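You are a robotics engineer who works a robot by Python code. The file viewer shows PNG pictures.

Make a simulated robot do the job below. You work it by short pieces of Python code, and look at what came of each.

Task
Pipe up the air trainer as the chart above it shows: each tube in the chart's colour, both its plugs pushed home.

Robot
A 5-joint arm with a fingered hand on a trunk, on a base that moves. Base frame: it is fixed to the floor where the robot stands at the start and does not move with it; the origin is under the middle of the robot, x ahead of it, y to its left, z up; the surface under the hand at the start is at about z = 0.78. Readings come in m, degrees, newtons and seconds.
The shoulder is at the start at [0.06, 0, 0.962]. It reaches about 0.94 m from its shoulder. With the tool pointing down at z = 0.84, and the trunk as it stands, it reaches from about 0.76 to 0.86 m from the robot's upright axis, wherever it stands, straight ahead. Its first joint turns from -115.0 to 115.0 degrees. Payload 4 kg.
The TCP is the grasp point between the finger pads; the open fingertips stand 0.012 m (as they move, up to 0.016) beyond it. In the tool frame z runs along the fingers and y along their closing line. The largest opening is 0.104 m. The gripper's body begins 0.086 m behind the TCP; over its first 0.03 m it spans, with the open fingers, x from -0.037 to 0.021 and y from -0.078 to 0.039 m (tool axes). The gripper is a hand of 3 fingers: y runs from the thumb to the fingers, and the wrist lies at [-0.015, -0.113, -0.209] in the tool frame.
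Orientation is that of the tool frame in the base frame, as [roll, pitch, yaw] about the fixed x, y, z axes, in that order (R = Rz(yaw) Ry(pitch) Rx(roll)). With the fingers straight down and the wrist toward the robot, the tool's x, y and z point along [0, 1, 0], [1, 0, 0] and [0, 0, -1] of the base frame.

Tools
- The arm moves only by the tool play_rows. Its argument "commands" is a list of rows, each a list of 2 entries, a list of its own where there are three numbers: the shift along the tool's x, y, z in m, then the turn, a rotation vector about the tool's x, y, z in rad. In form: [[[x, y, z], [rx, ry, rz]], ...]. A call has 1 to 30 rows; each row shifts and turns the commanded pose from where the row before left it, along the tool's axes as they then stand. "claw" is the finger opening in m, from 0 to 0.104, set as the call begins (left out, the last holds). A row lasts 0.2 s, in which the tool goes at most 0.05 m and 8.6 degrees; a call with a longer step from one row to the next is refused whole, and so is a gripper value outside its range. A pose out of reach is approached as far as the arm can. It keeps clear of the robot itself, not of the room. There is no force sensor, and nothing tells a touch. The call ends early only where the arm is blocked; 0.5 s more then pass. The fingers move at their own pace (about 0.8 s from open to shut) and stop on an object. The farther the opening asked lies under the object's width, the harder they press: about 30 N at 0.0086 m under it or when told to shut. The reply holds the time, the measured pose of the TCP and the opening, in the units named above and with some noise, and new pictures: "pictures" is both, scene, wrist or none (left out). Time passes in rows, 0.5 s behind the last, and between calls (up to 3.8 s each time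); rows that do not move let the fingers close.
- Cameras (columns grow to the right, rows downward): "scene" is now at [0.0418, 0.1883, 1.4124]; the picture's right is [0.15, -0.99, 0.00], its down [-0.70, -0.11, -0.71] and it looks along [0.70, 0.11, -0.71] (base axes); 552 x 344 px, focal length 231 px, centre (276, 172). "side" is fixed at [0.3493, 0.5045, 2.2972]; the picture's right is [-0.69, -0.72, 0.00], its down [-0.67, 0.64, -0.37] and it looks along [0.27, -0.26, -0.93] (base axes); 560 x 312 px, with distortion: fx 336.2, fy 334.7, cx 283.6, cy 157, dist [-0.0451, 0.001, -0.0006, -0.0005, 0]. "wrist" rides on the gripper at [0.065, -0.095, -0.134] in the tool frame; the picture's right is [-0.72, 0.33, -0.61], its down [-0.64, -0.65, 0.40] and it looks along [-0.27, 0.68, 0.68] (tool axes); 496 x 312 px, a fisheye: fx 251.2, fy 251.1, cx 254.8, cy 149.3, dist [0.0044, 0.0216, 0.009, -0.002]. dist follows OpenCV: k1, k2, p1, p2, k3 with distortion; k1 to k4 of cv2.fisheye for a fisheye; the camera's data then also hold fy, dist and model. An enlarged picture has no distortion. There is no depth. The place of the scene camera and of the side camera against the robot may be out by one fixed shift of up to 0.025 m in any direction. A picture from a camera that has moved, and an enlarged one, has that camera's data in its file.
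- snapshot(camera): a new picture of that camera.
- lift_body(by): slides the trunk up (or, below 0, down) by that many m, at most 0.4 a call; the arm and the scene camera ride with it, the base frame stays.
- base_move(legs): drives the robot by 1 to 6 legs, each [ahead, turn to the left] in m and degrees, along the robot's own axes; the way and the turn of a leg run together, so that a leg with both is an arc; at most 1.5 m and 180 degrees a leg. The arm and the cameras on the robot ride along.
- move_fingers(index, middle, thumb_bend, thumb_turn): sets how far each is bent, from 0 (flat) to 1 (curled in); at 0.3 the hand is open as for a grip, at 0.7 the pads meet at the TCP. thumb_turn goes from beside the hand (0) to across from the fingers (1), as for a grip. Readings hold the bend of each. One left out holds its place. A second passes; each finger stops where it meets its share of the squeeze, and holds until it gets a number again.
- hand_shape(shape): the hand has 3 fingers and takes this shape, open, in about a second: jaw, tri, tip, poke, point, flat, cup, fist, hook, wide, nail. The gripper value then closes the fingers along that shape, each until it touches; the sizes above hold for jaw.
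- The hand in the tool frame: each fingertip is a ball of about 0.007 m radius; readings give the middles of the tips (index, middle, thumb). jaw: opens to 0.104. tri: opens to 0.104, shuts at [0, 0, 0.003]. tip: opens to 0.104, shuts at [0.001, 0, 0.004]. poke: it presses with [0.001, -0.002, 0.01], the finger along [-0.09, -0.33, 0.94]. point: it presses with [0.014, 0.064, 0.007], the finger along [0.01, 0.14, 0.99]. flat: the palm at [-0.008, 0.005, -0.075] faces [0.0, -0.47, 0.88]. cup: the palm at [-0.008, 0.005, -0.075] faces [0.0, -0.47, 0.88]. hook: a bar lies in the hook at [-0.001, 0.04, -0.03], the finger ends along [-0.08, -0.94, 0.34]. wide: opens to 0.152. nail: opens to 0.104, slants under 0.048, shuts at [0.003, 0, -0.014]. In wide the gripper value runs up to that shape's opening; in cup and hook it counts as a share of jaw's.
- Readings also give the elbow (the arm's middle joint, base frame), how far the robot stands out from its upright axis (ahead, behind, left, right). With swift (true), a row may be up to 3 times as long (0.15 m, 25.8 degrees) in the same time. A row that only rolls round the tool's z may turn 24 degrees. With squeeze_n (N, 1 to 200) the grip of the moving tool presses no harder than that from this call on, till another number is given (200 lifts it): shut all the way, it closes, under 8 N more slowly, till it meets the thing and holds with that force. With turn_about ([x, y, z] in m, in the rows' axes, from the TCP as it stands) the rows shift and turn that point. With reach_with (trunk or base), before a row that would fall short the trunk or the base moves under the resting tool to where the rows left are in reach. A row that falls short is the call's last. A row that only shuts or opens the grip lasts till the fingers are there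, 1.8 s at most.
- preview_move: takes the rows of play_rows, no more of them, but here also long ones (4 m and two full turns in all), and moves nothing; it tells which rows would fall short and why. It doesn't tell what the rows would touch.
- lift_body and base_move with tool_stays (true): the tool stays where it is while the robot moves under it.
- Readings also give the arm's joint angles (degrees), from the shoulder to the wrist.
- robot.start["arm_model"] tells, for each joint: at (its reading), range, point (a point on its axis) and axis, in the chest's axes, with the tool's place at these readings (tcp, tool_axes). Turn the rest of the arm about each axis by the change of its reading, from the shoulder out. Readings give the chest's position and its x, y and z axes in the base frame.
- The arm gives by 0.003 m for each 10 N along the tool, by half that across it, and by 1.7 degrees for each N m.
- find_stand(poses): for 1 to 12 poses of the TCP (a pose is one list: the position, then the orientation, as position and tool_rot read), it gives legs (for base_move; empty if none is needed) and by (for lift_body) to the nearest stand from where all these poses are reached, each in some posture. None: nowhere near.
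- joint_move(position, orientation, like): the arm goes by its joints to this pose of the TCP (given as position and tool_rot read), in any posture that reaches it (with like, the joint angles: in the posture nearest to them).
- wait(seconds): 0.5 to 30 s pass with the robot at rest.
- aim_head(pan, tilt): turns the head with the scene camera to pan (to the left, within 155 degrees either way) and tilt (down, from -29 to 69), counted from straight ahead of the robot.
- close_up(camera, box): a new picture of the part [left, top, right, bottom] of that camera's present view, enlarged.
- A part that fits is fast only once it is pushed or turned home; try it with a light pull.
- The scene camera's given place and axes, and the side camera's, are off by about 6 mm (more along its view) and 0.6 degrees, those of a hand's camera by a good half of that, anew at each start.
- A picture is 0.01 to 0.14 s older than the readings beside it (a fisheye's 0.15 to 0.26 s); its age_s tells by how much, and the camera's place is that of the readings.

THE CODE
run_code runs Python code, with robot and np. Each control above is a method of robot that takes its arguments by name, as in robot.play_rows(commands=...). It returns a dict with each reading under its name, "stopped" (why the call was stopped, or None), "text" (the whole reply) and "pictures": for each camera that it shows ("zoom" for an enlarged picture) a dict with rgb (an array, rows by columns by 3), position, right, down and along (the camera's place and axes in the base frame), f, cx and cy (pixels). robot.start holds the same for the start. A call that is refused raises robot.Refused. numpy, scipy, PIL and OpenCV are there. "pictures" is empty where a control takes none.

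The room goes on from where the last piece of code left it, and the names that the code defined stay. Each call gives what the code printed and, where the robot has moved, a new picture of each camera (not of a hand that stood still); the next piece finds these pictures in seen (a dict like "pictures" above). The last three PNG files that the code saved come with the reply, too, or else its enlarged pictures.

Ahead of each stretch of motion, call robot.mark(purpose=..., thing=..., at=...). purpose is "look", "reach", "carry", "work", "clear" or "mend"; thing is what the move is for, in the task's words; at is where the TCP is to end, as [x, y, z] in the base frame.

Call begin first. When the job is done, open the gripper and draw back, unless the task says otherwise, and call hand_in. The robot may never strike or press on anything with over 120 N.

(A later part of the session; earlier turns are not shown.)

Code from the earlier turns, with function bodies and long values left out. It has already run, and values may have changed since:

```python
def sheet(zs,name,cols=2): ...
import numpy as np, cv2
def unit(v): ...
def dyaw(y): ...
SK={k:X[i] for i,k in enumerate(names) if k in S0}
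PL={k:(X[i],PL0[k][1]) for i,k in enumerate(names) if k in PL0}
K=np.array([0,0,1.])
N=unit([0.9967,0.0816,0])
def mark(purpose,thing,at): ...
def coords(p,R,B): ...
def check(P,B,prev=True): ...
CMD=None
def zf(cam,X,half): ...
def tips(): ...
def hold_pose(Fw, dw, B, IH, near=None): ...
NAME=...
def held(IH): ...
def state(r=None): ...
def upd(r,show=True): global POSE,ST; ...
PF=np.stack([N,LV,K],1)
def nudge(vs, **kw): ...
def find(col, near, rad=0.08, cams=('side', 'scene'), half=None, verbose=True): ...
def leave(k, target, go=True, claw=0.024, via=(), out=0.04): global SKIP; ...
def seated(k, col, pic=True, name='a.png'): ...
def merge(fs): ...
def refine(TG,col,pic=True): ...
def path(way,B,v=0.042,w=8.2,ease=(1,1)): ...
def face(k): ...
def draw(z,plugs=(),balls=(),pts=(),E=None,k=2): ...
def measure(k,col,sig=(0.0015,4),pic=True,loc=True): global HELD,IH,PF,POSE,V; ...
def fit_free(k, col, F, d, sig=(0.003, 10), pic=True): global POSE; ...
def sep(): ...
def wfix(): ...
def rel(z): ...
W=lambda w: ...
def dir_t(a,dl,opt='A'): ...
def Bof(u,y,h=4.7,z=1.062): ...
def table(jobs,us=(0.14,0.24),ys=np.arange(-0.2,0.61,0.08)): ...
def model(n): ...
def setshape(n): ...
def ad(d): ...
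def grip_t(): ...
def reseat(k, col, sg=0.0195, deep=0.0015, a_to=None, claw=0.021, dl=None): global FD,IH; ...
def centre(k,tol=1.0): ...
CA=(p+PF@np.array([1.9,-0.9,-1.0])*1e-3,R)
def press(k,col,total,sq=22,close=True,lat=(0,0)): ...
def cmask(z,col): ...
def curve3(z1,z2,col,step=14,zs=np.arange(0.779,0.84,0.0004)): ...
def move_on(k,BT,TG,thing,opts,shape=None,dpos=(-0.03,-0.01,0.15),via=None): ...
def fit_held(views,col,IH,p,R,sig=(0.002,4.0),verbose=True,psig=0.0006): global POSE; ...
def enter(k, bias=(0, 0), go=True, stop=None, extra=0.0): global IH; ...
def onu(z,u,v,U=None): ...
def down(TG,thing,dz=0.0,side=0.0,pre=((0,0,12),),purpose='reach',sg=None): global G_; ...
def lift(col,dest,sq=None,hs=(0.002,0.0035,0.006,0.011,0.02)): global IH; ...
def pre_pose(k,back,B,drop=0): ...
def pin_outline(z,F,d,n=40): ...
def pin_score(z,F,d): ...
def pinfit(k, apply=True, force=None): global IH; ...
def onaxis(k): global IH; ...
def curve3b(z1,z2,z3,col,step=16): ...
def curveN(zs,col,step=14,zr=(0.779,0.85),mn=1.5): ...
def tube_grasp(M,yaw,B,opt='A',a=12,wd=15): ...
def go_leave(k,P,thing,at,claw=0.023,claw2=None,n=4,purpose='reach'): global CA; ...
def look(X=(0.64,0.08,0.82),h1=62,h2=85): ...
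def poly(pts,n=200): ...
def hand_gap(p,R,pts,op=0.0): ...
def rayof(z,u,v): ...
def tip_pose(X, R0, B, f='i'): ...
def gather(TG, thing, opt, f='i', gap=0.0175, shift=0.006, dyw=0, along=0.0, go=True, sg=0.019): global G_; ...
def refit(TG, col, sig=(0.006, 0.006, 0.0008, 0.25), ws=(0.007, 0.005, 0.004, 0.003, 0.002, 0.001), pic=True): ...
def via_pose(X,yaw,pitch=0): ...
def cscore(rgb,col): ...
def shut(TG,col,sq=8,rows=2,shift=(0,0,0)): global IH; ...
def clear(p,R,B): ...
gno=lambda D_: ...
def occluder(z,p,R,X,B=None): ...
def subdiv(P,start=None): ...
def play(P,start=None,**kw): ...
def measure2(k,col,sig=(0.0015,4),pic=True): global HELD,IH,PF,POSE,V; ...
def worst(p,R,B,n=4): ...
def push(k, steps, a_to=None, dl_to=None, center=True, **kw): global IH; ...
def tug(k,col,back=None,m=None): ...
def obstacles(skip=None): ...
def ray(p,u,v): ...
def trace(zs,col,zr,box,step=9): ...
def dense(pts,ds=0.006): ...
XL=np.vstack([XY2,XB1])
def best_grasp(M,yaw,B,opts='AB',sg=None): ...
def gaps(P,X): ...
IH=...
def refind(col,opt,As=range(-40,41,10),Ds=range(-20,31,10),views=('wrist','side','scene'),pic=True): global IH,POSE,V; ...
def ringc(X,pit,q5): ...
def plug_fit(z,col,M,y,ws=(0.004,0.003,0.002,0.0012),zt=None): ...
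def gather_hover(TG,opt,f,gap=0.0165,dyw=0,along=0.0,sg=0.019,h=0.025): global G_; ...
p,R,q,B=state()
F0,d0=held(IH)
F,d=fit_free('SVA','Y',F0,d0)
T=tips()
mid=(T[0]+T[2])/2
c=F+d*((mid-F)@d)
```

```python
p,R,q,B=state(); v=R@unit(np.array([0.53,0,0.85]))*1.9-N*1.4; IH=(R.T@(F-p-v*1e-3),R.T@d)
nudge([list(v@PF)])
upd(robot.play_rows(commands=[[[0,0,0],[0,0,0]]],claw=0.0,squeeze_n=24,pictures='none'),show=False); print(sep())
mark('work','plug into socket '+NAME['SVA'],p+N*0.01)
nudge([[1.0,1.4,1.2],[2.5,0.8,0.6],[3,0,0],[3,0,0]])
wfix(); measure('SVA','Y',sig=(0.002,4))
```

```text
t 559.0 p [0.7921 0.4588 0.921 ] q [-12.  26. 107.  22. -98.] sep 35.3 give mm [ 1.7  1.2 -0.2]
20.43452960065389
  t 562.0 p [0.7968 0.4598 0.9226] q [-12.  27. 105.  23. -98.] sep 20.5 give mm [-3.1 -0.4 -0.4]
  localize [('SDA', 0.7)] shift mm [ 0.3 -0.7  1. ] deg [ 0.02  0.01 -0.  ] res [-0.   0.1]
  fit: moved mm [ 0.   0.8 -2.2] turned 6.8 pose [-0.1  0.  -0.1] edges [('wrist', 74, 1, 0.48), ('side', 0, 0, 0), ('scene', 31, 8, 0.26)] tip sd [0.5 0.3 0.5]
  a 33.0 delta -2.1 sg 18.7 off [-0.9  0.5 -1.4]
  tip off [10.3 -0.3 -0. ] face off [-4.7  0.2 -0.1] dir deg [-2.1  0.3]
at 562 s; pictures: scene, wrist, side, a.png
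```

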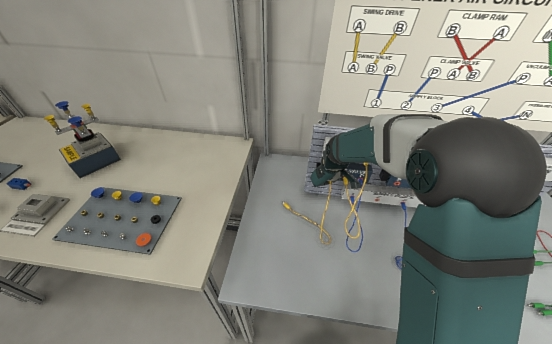

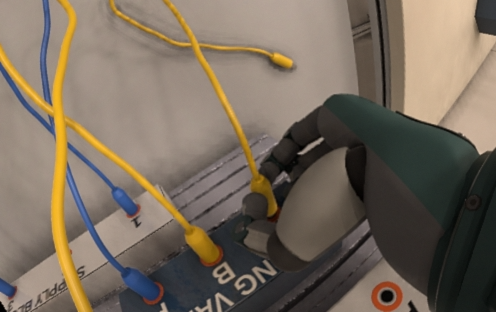

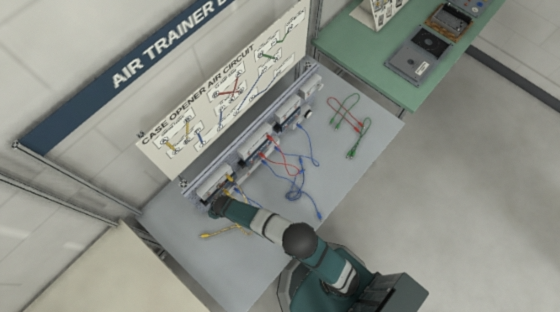

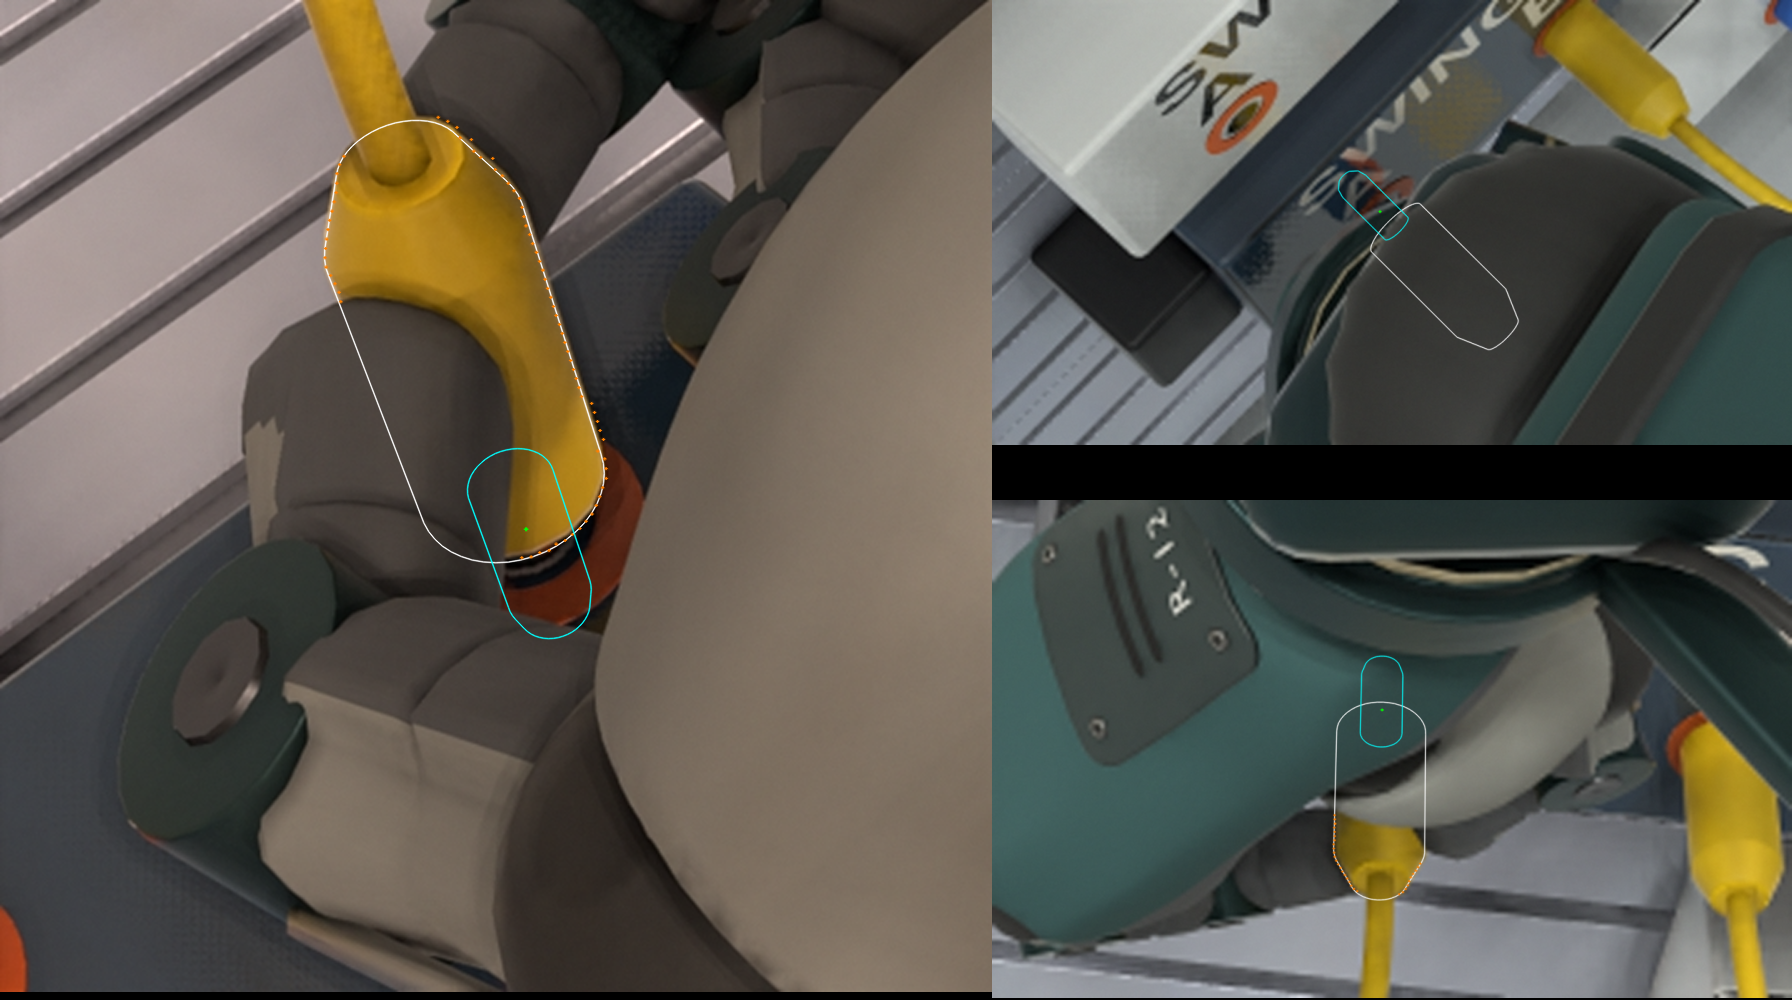

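```python
nudge([[3,-0.4,0],[3,-0.3,0],[3,0,0]],claw=0.0,squeeze_n=28)
wfix(); measure('SVA','Y',sig=(0.0022,2))
if face('SVA')[0]>-0.7:
    g=-(state()[0]-CA[0])@N*1000; tug('SVA','Y',back=g+6.5,m=measure)
```

```text
t 563.1 p [0.8026 0.4607 0.9219] q [-12.  28. 104.  23. -99.] sep 20.9 give mm [-6.2  0.8 -1.1]
  localize [('SDA', 0.7), ('SVA', 2.0), ('S2', 2.0)] shift mm [ 0.7 -1.4  1.2] deg [ 0.04  0.03 -0.01] res [-0.1  0.1  0.3 -0.1 -0.1  0. ]
  fit: moved mm [ 1.   0.  -0.9] turned 0.6 pose [-0.  0. -0.] edges [('wrist', 74, 2, 0.45), ('side', 0, 0, 0), ('scene', 31, 10, 0.26)] tip sd [0.5 0.3 0.5]
  a 33.3 delta -1.6 sg 19.1 off [-0.8  0.5 -1.2]
  tip off [15.2 -0.3 -0.6] face off [ 0.2  0.2 -0.5] dir deg [-1.7 -0.1]
  t 564.0 p [0.8007 0.4608 0.9237] q [-12.  27. 105.  22. -98.] sep 22.3 give mm [4.1 0.9 0.7]
  localize [('SDA', 0.7), ('SVA', 2.0), ('S2', 2.0)] shift mm [ 0.6 -1.4  0.3] deg [0.03 0.02 0.  ] res [-0.1  0.1  0.3 -0.2 -0.   0.2]
  fit: moved mm [-1.1 -0.2  0.4] turned 1.3 pose [0.1 0.1 0.1] edges [('wrist', 73, 1, 0.31), ('side', 0, 0, 0), ('scene', 29, 5, 0.43)] tip sd [0.5 0.3 0.5]
  a 34.2 delta -0.7 sg 18.2 off [-1.5  0.  -2.2]
  tip off [14.5 -0.1  0.1] face off [-0.5  0.4  0.4] dir deg [-1.7 -1. ]
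  holds SVA
at 564 s; pictures: scene, wrist, side, a.png
```

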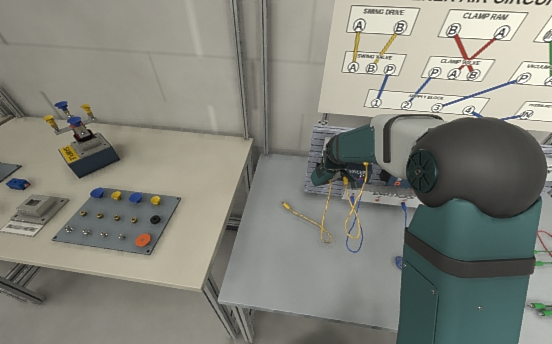

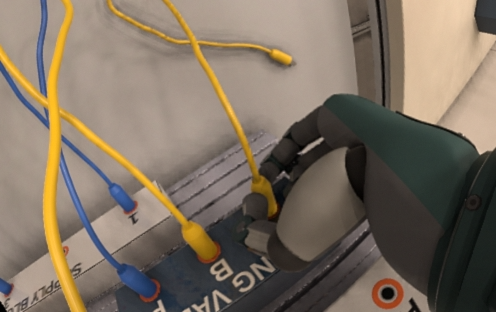

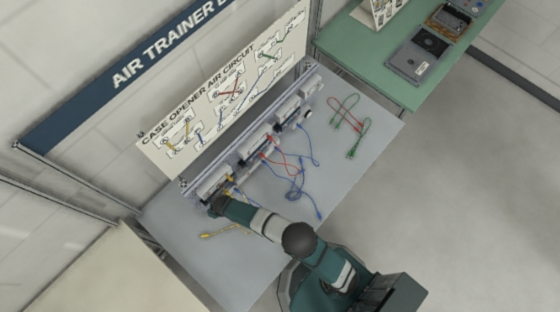

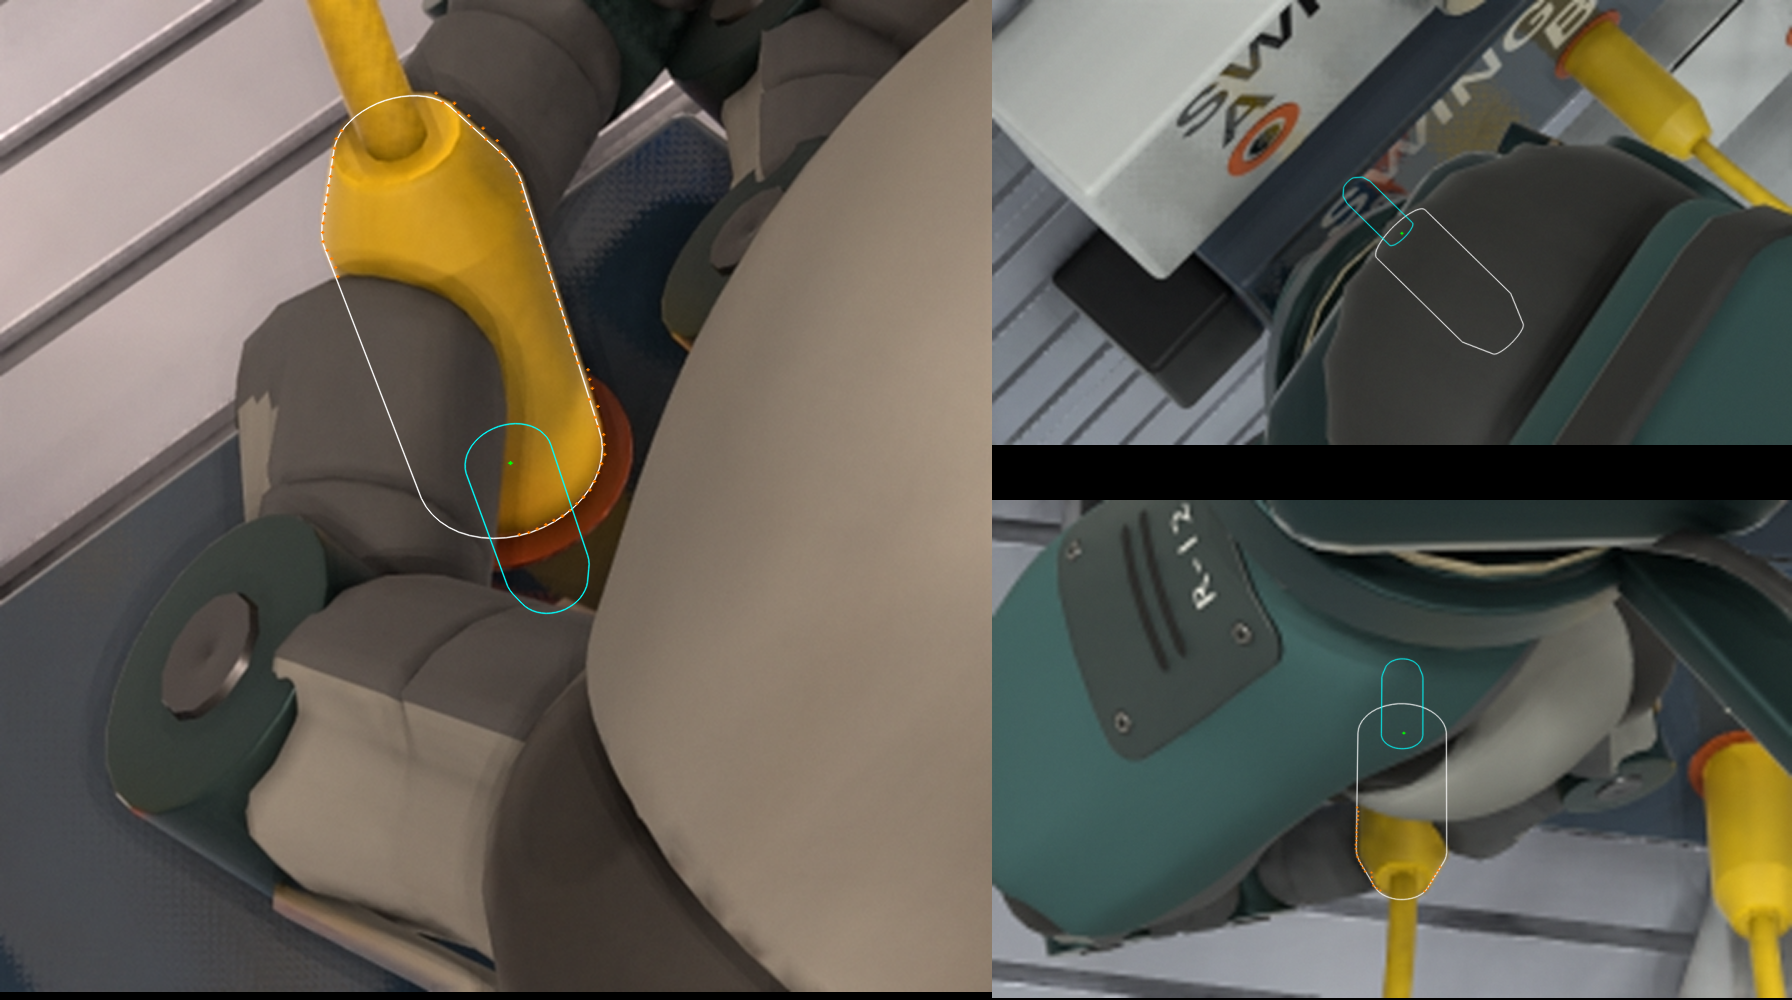

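```python
fs=find('Y',np.array([0.74,0.60,0.788]),0.07); TG=PL['Y1b']=merge(fs); p,R,q,B=state()
g=best_grasp(*TG,B,'B',0.019); cg=coords(g[3],g[4],B); print(g[0],g[2],np.degrees(g[5]).round(0),np.degrees(cg[3:]))
X=np.array([0.68,0.52,0.84]); Z3=[zf('side',X,50),zf('scene',X,70)]; sheet([draw(z,k=2) for z in Z3],'a.png',1)
XY1=dense([SK['SVA']-N*0.03,(0.73,0.47,0.915),(0.67,0.475,0.86),(0.62,0.48,0.80),(0.60,0.46,0.785)])
via=[W([0.735,0.53,1.0,150,-60]),W([0.735,0.60,0.93,138,25])]
P=leave('SVA',cg+[0,0,0.03,0,0],go=False,via=via,out=0.045); print(gaps(P,XL),gaps(P,XY1))
```

```text
found Y side [0.76   0.6029 0.788 ] yaw 52.3 good edges 84
  found Y scene [0.76   0.6028 0.788 ] yaw 52.4 good edges 108
16.334840489221506 [42.2311  1.7602 18.4639] [-19.  48. 119. -39.  58.] [127.5562  57.9357]
rows 23 min table 0.027 panel 0.005 far 0.000 qmin [-21.  14. 105. -36. -99.] qmax [-11.  43. 122.  27.  58.]
every row is in reach
[24, 34, 64, 88, 99, 109, 118, 126, 133, 141, 148, 155, 161, 166, 166, 162, 153, 142, 128, 112, 93, 78, 72] [12, 12, 35, 65, 80, 90, 97, 101, 105, 108, 110, 112, 113, 114, 116, 115, 111, 104, 85, 62, 42, 32, 25]
at 564 s; pictures: scene, wrist, side, a.png
```

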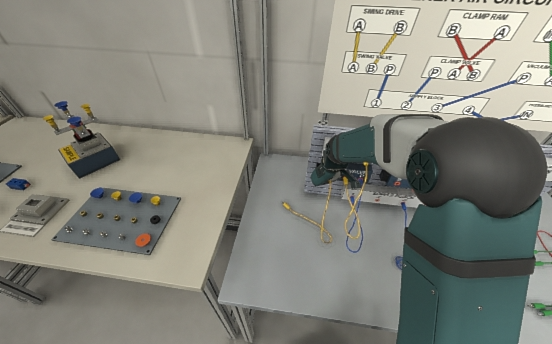

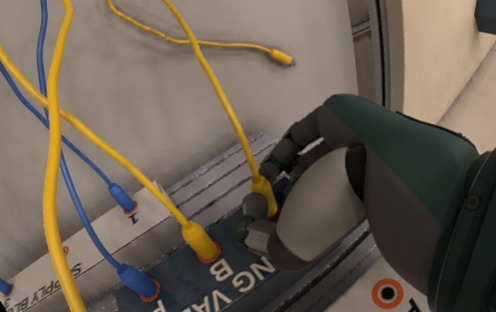

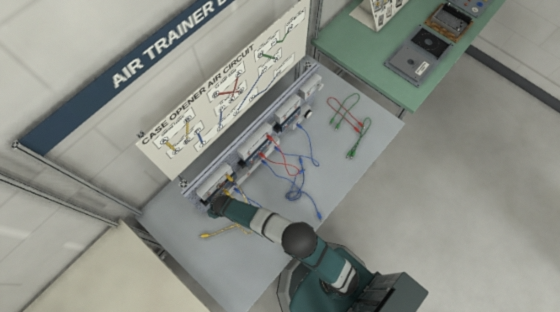

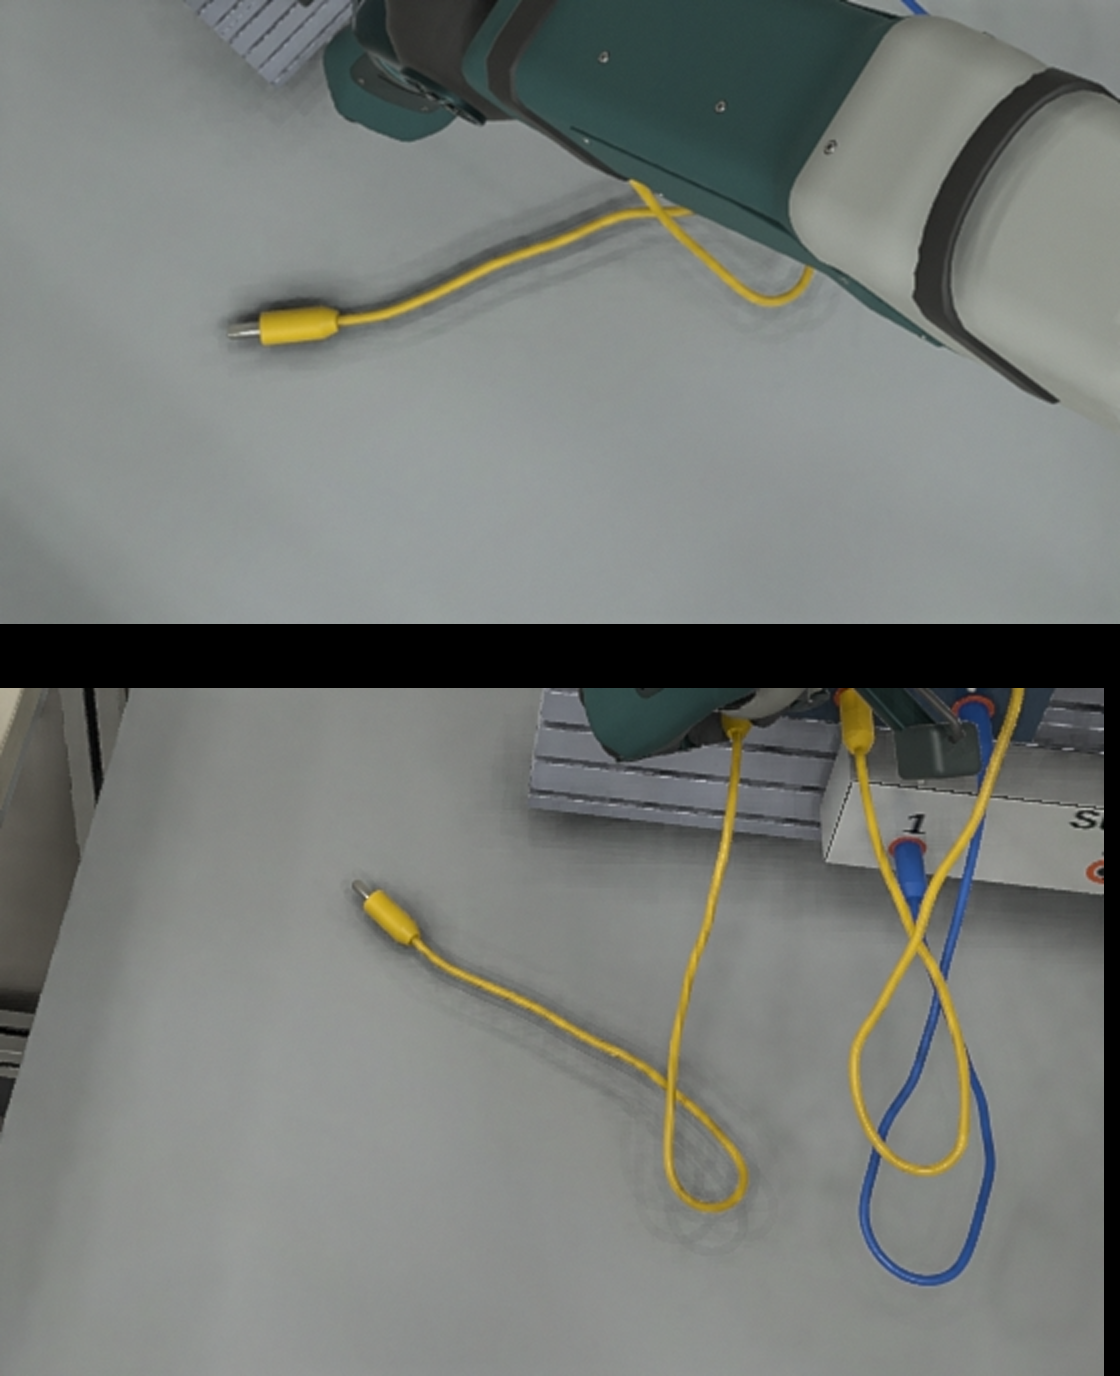

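```python
ch=gather_hover(TG,'B','i',gap=0.018,dyw=20,along=0.007)
via=[W([0.735,0.53,1.0,150,-60]),W([0.735,0.60,0.93,138,25])]
P=leave('SVA',ch,go=False,via=via,out=0.045); print(gaps(P,XL),gaps(P,XY1),clear(*P[-1],B)[:2])
go_leave('SVA',P,'yellow tube, second plug',ch[:3]-[0,0,0.025],claw=0.023,claw2=0.06)
fs=find('Y',TG[0],0.05); TG=merge(fs) if fs else TG; TG=refine(TG,'Y'); seated('SVA','Y',pic=False)
```

```text
grasp [37.2  0.4  4.6]
rows 22 min table 0.036 panel 0.005 far 0.000 qmin [-21.  14. 105. -33. -99.] qmax [-11.  40. 123.  27.  50.]
every row is in reach
[24, 34, 65, 88, 100, 109, 118, 126, 133, 141, 148, 155, 162, 167, 167, 162, 153, 142, 124, 105, 88, 80] [12, 12, 36, 65, 80, 90, 97, 101, 105, 108, 111, 112, 114, 115, 117, 116, 111, 103, 79, 54, 39, 35] (np.float64(0.036110858727019135), np.float64(0.025845141501062995))
  t 570.1 p [0.7427 0.6038 0.8124] q [-20.  40. 122. -32.  50.] sep 74.7 give mm [ 0.5 -1.3  1.5]
  found Y side [0.7602 0.6033 0.788 ] yaw 52.3 good edges 70
  refine mm [-1.1  0.  -0.4] deg 0.3 edges 112 res 0.69
  seated SVA [('side', [0.2, 0.3], 76), ('scene', [0.0, 0.0], 0)]
at 570 s; pictures: scene, wrist, side, a.png
```

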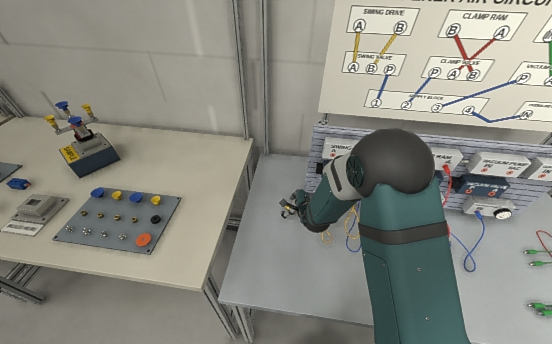

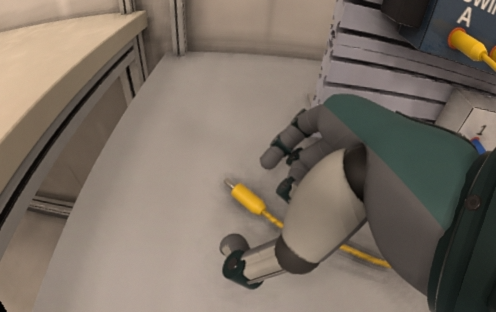

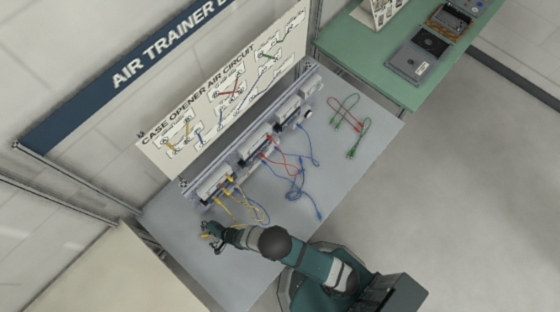

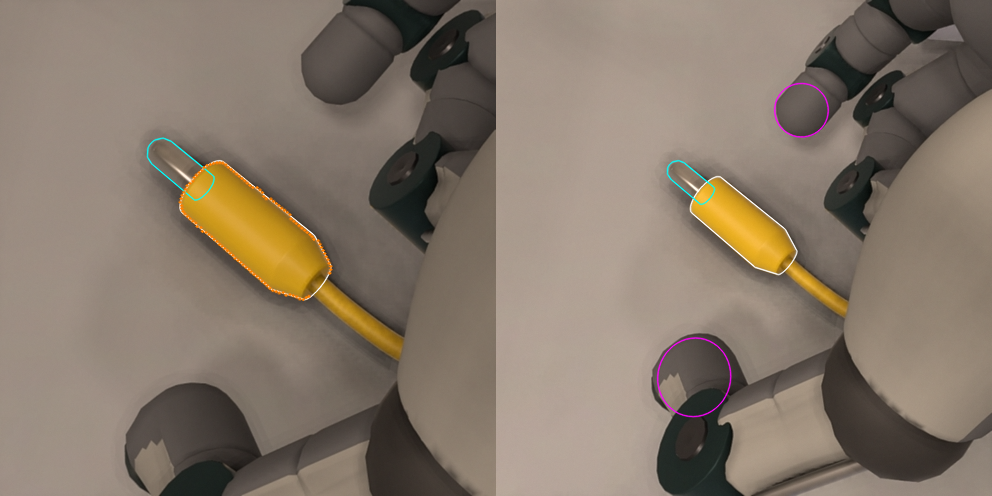

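```python
TG1=gather((TG[0]*[1,1,0]+[0,0,0.788],TG[1]),'yellow tube, second plug','B',f='i',gap=0.017,shift=0.011,dyw=20,along=0.007)
r=upd(robot.wait(seconds=0.5),show=False)
TG=refit(TG1,'Y'); print(TG[0])
```

```text
grasp B [37.1  0.4  4.4] other tip z 0.7902 X0 [0.7745 0.5954 0.79  ]
rows 6 min table 0.004 panel 0.026 far 0.000 qmin [-21.  41. 121. -36.  50.] qmax [-20.  45. 122. -33.  50.]
every row is in reach
  t 571.3 p [0.7405 0.607  0.7856] q [-20.  44. 121. -35.  51.] sep 74.7 give mm [ 0.1  0.8 -0.4]
  t 572.1 p [0.7325 0.6183 0.7787] q [-22.  46. 121. -37.  50.] sep 41.2 give mm [-0.5  0.5 -0.1]
  refit mm [-2.5  1.7 -0.1] yaw 82.3 edges 93 res 0.51 tips in plug frame [[-0.1, -12.8, 4.9], [0.9, 24.0, 5.0]]
[0.7346 0.6111 0.7879]
at 573 s; pictures: scene, wrist, side, a.png
```

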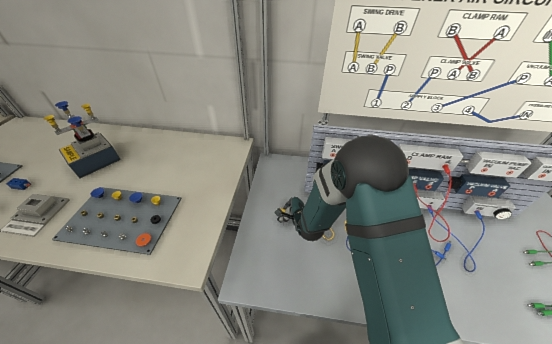

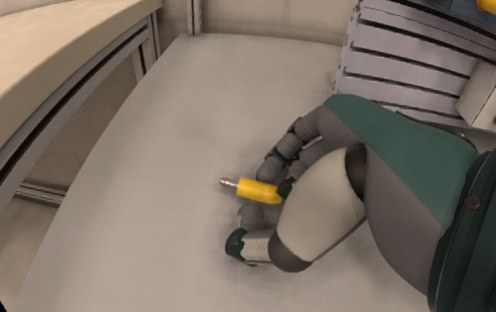

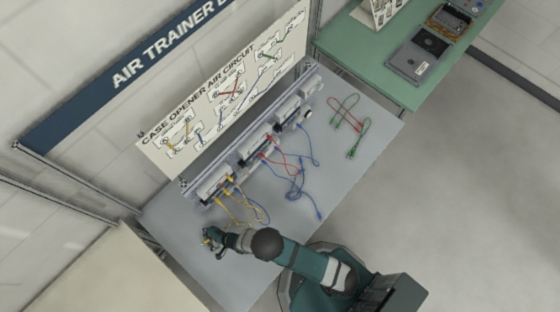

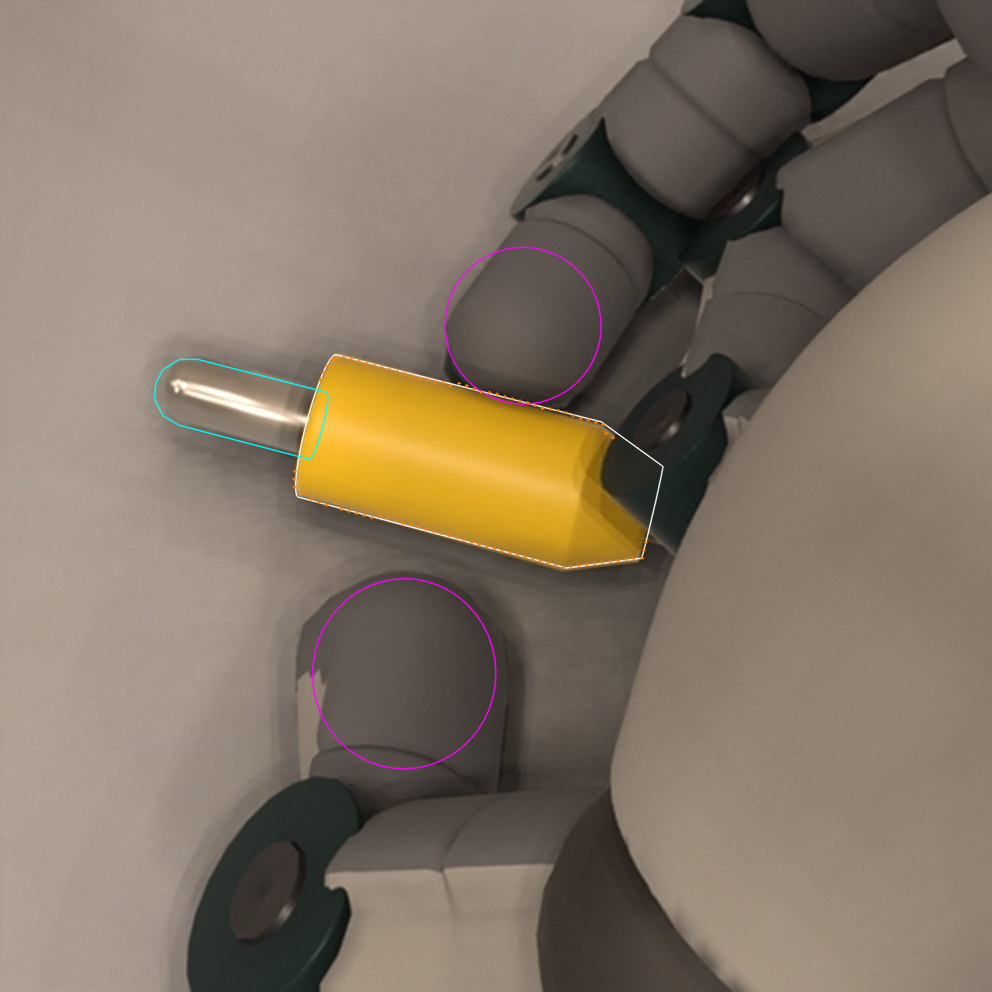

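```python
M,y=TG; d=dyaw(y); st=CMD; s=np.cross(K,d); v=(-d*4.2-s*4.5-K*5.2)*1e-3
play([(st[0]+v*[0.8,0.8,0.4],st[1]),(st[0]+v,st[1])],start=st)
T=tips(); Fr=np.stack([d,s,K],1); print(((T[[0,2]]-M)@Fr*1000).round(1).tolist())
shut(TG,'Y',sq=12)
if sep()>19: lift('Y','SDA',sq=16,hs=(0.002,0.004,0.007,0.012,0.02))
```

```text
t 574.0 p [0.7354 0.6153 0.7754] q [-21.  46. 120. -37.  50.] sep 39.6 give mm [-1.3  2.3  1.8]
[[-4.2, -18.1, 0.2], [-0.2, 21.3, 1.0]]
  t 575.1 p [0.7366 0.6148 0.7748] q [-21.  46. 120. -36.  50.] sep 25.2 give mm [-0.2  1.8  1.2]
  sep 25.2 [[0.0025, 0.0112, -0.0135], [0.0032, -0.014, -0.0149]]
  fit: moved mm [-1.1  0.2 -0.5] turned 3.2 pose [-0.1 -0.6  1.3] edges [('wrist', 70, 4, 0.67), ('side', 75, 6, 0.42), ('scene', 18, 10, 0.29)] tip sd [0.3 0.1 0.6]
  a 32.8 delta -4.8 sg 15.8 off [-0.1  0.1  0.2]
  t 577.2 p [0.7363 0.6155 0.7929] q [-21.  43. 121. -34.  50.] sep 23.0 give mm [-0.4  2.4 -0.7]
  fit: moved mm [-0.7 -0.3  1.1] turned 2.3 pose [ 0.6 -0.9  1.5] edges [('wrist', 75, 3, 0.67), ('side', 73, 13, 0.56), ('scene', 16, 1, 0.23)] tip sd [0.3 0.2 0.6]
  a 31.2 delta -6.5 sg 15.9 off [-0.5  0.3  0.9]
at 577 s; pictures: scene, wrist, side, a.png, b.png
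```

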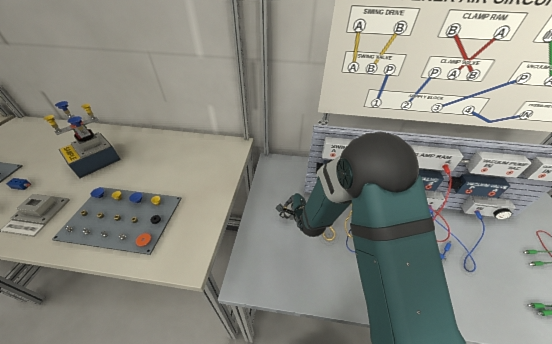

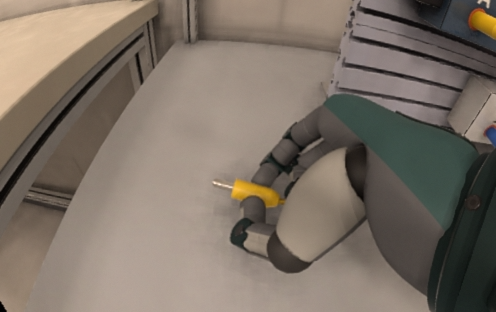

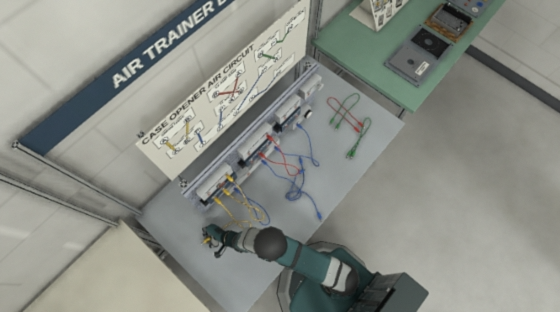

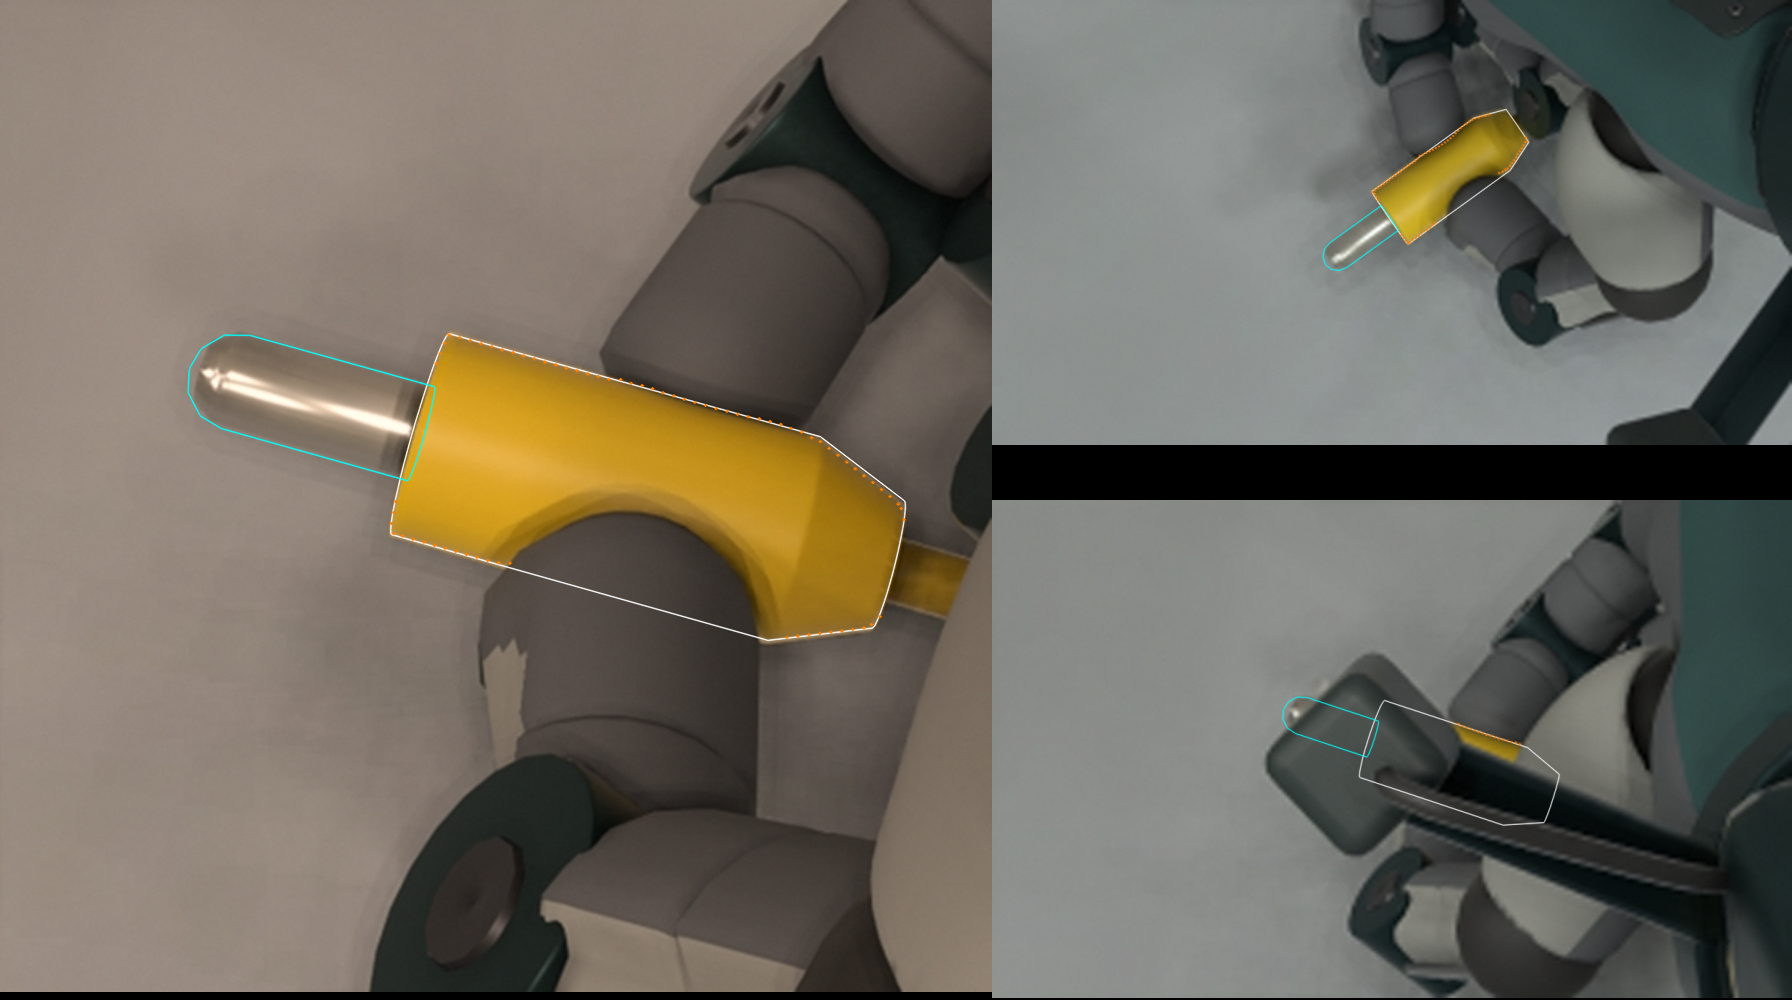

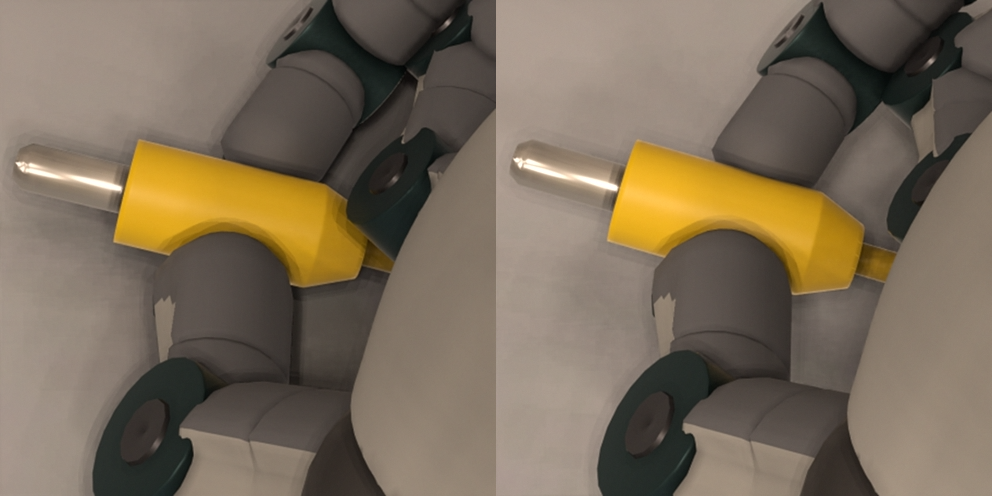

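```python
p,R,q,B=state()
way=[coords(p,R,B),via_pose([0.73,0.595,0.91],58,8),via_pose([0.74,0.54,1.01],28,5),pre_pose('SDA',0.026,B,7)]
P=path(way,B); ok=check(P,B); G=gaps(P,XL); print(G,gaps(P,XY1))
if ok and min(G)>5:
    play(P,start=CMD); wfix(); measure('SDA','Y',sig=(0.002,7))
```

```text
rows 13 min table 0.029 panel 0.027 far 0.000 qmin [-21.  13. 104. -30.  53.] qmax [ -8.  41. 122.  46. 118.]
every row is in reach
[87, 97, 106, 102, 100, 97, 95, 89, 85, 74, 53, 35, 27] [41, 44, 44, 42, 44, 44, 48, 49, 56, 62, 65, 68, 70]
  t 580.2 p [0.768  0.4808 1.0195] q [ -8.  15. 104.  46. 118.] sep 22.4 give mm [-1.4  0.3  0.8]
  localize [('SDA', 0.7)] shift mm [ 0.7 -1.1 -0.1] deg [ 0.    0.   -0.01] res [-0.  -0.1]
  fit: moved mm [ 0.4 -0.5 -0.2] turned 4.8 pose [-0.  -0.1  0.2] edges [('wrist', 72, 4, 1.09), ('side', 14, 20, 0.33), ('scene', 58, 18, 1.2)] tip sd [0.2 0.2 0.3]
  a 26.4 delta -6.2 sg 16.0 off [-0.6  0.1  1.2]
  tip off [-11.5  -0.2   0.8] face off [-26.5  -0.6   1.2] dir deg [ 1.5 -1.8]
at 581 s; pictures: scene, wrist, side, a.png
```

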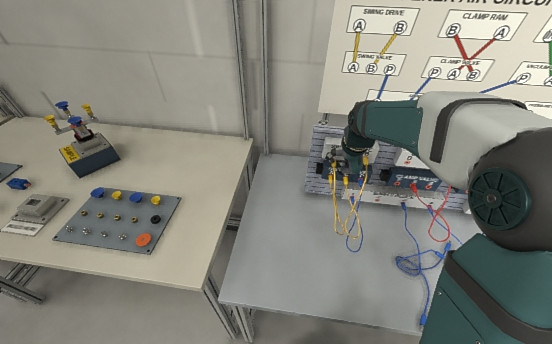

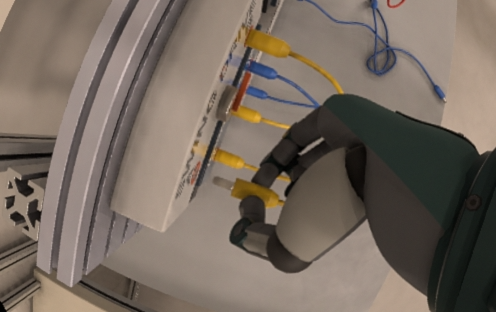

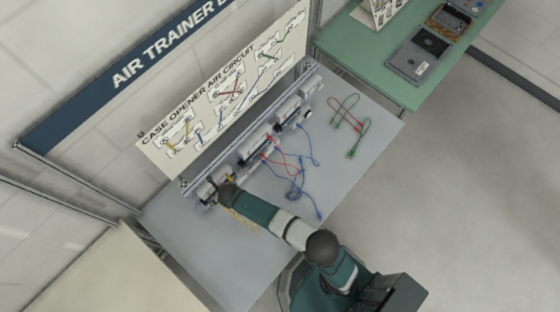

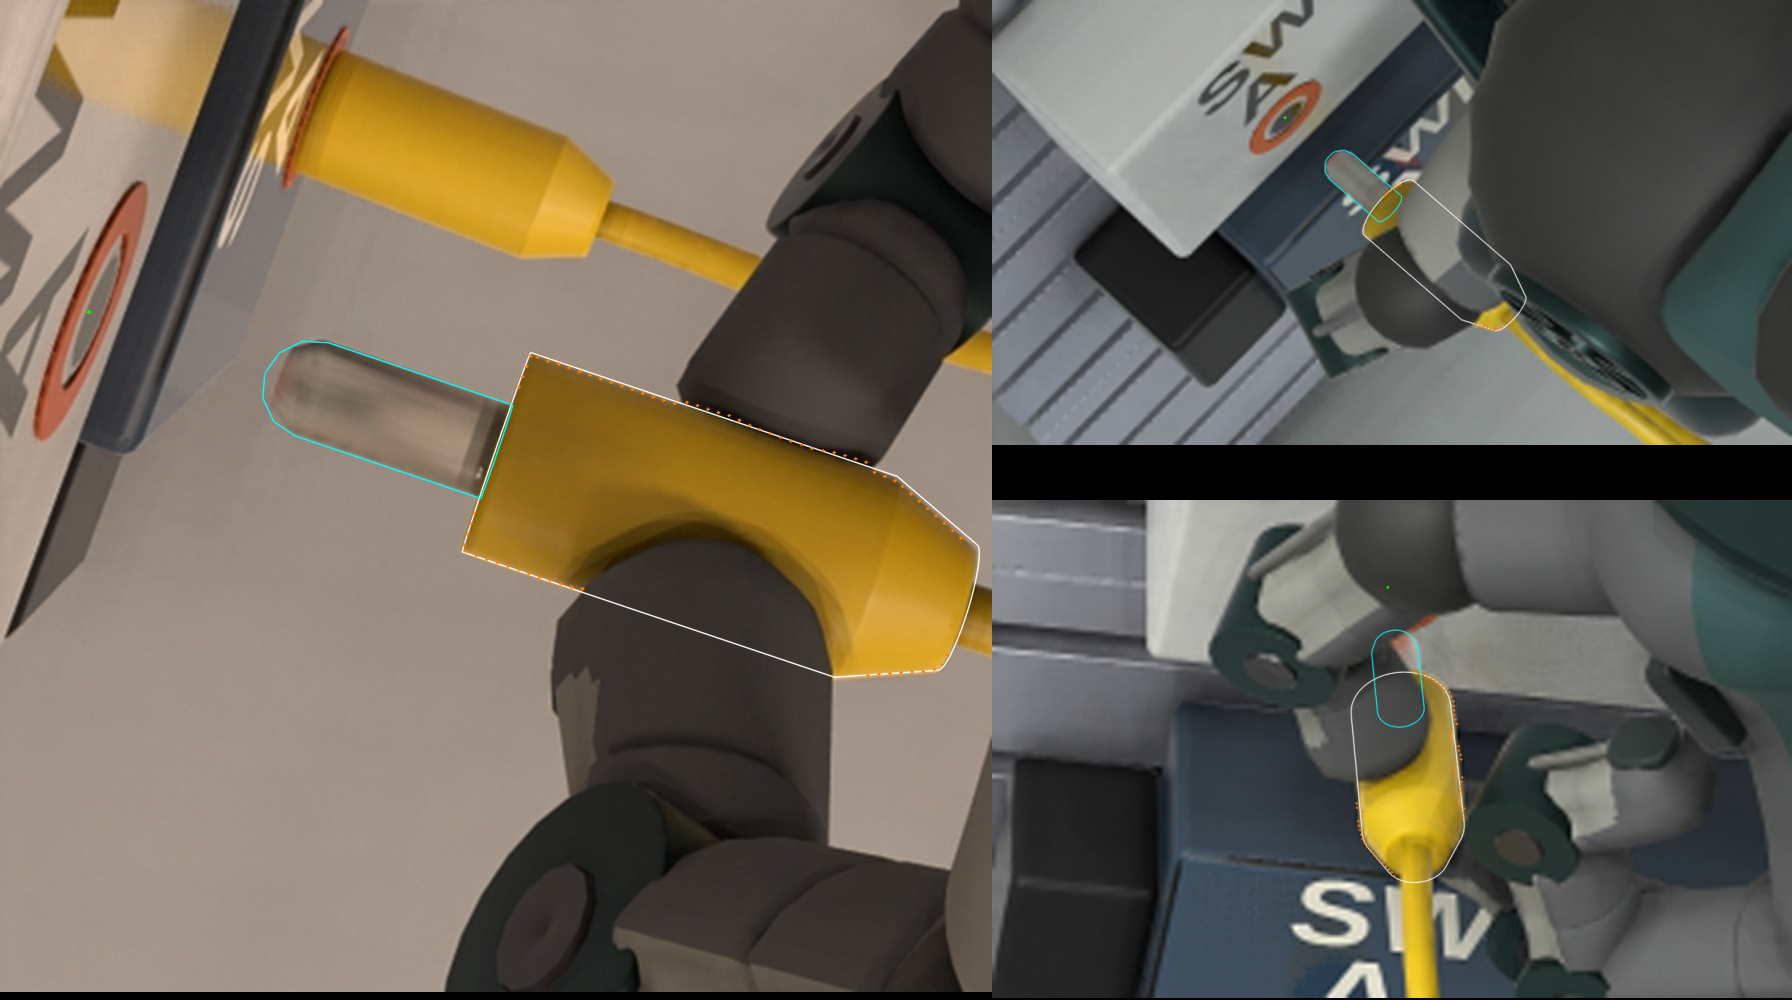

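```python
p,R,q,B=state(); worst(*hold_pose(SK['SDA'],N,B,IH),B,3)
enter('SDA')
wfix(); measure('SDA','Y',sig=(0.0015,4))
```

```text
1 tool [ 0.0023 -0.019  -0.0135] r 0.008 world [0.793 0.487 1.041] panel 0.0063 obst 0.0427 [0.817 0.427 1.029]
5 tool [ 0.001 -0.038 -0.019] r 0.0085 world [0.791 0.498 1.057] panel 0.0074 obst 0.0572 [0.817 0.427 1.029]
0 tool [ 0.003   0.019  -0.0135] r 0.007 world [0.792 0.46  1.015] panel 0.0108 obst 0.0213 [0.817 0.427 1.029]
rows 4 min table 0.219 panel 0.017 far 0.000 qmin [ -8.  16. 102.  43. 119.] qmax [ -8.  17. 104.  44. 119.]
every row is in reach
  t 582.4 p [0.7852 0.4843 1.0161] q [ -8.  17. 102.  43. 120.] sep 22.7 give mm [-0.4  2.3 -2.1]
  localize [] shift mm [0. 0. 0.] deg [0. 0. 0.] res []
  fit: moved mm [ 0.3 -0.6 -0.7] turned 2.1 pose [ 0.5 -0.8  0. ] edges [('wrist', 72, 4, 0.94), ('side', 19, 15, 0.31), ('scene', 52, 20, 0.38)] tip sd [0.2 0.1 0.3]
  a 24.3 delta -5.7 sg 16.3 off [-0.3 -0.4  0.5]
  tip off [ 5.3  0.3 -0.3] face off [-9.7  0.8 -0.7] dir deg [-1.9  1.4]
at 583 s; pictures: scene, wrist, side, a.png
```

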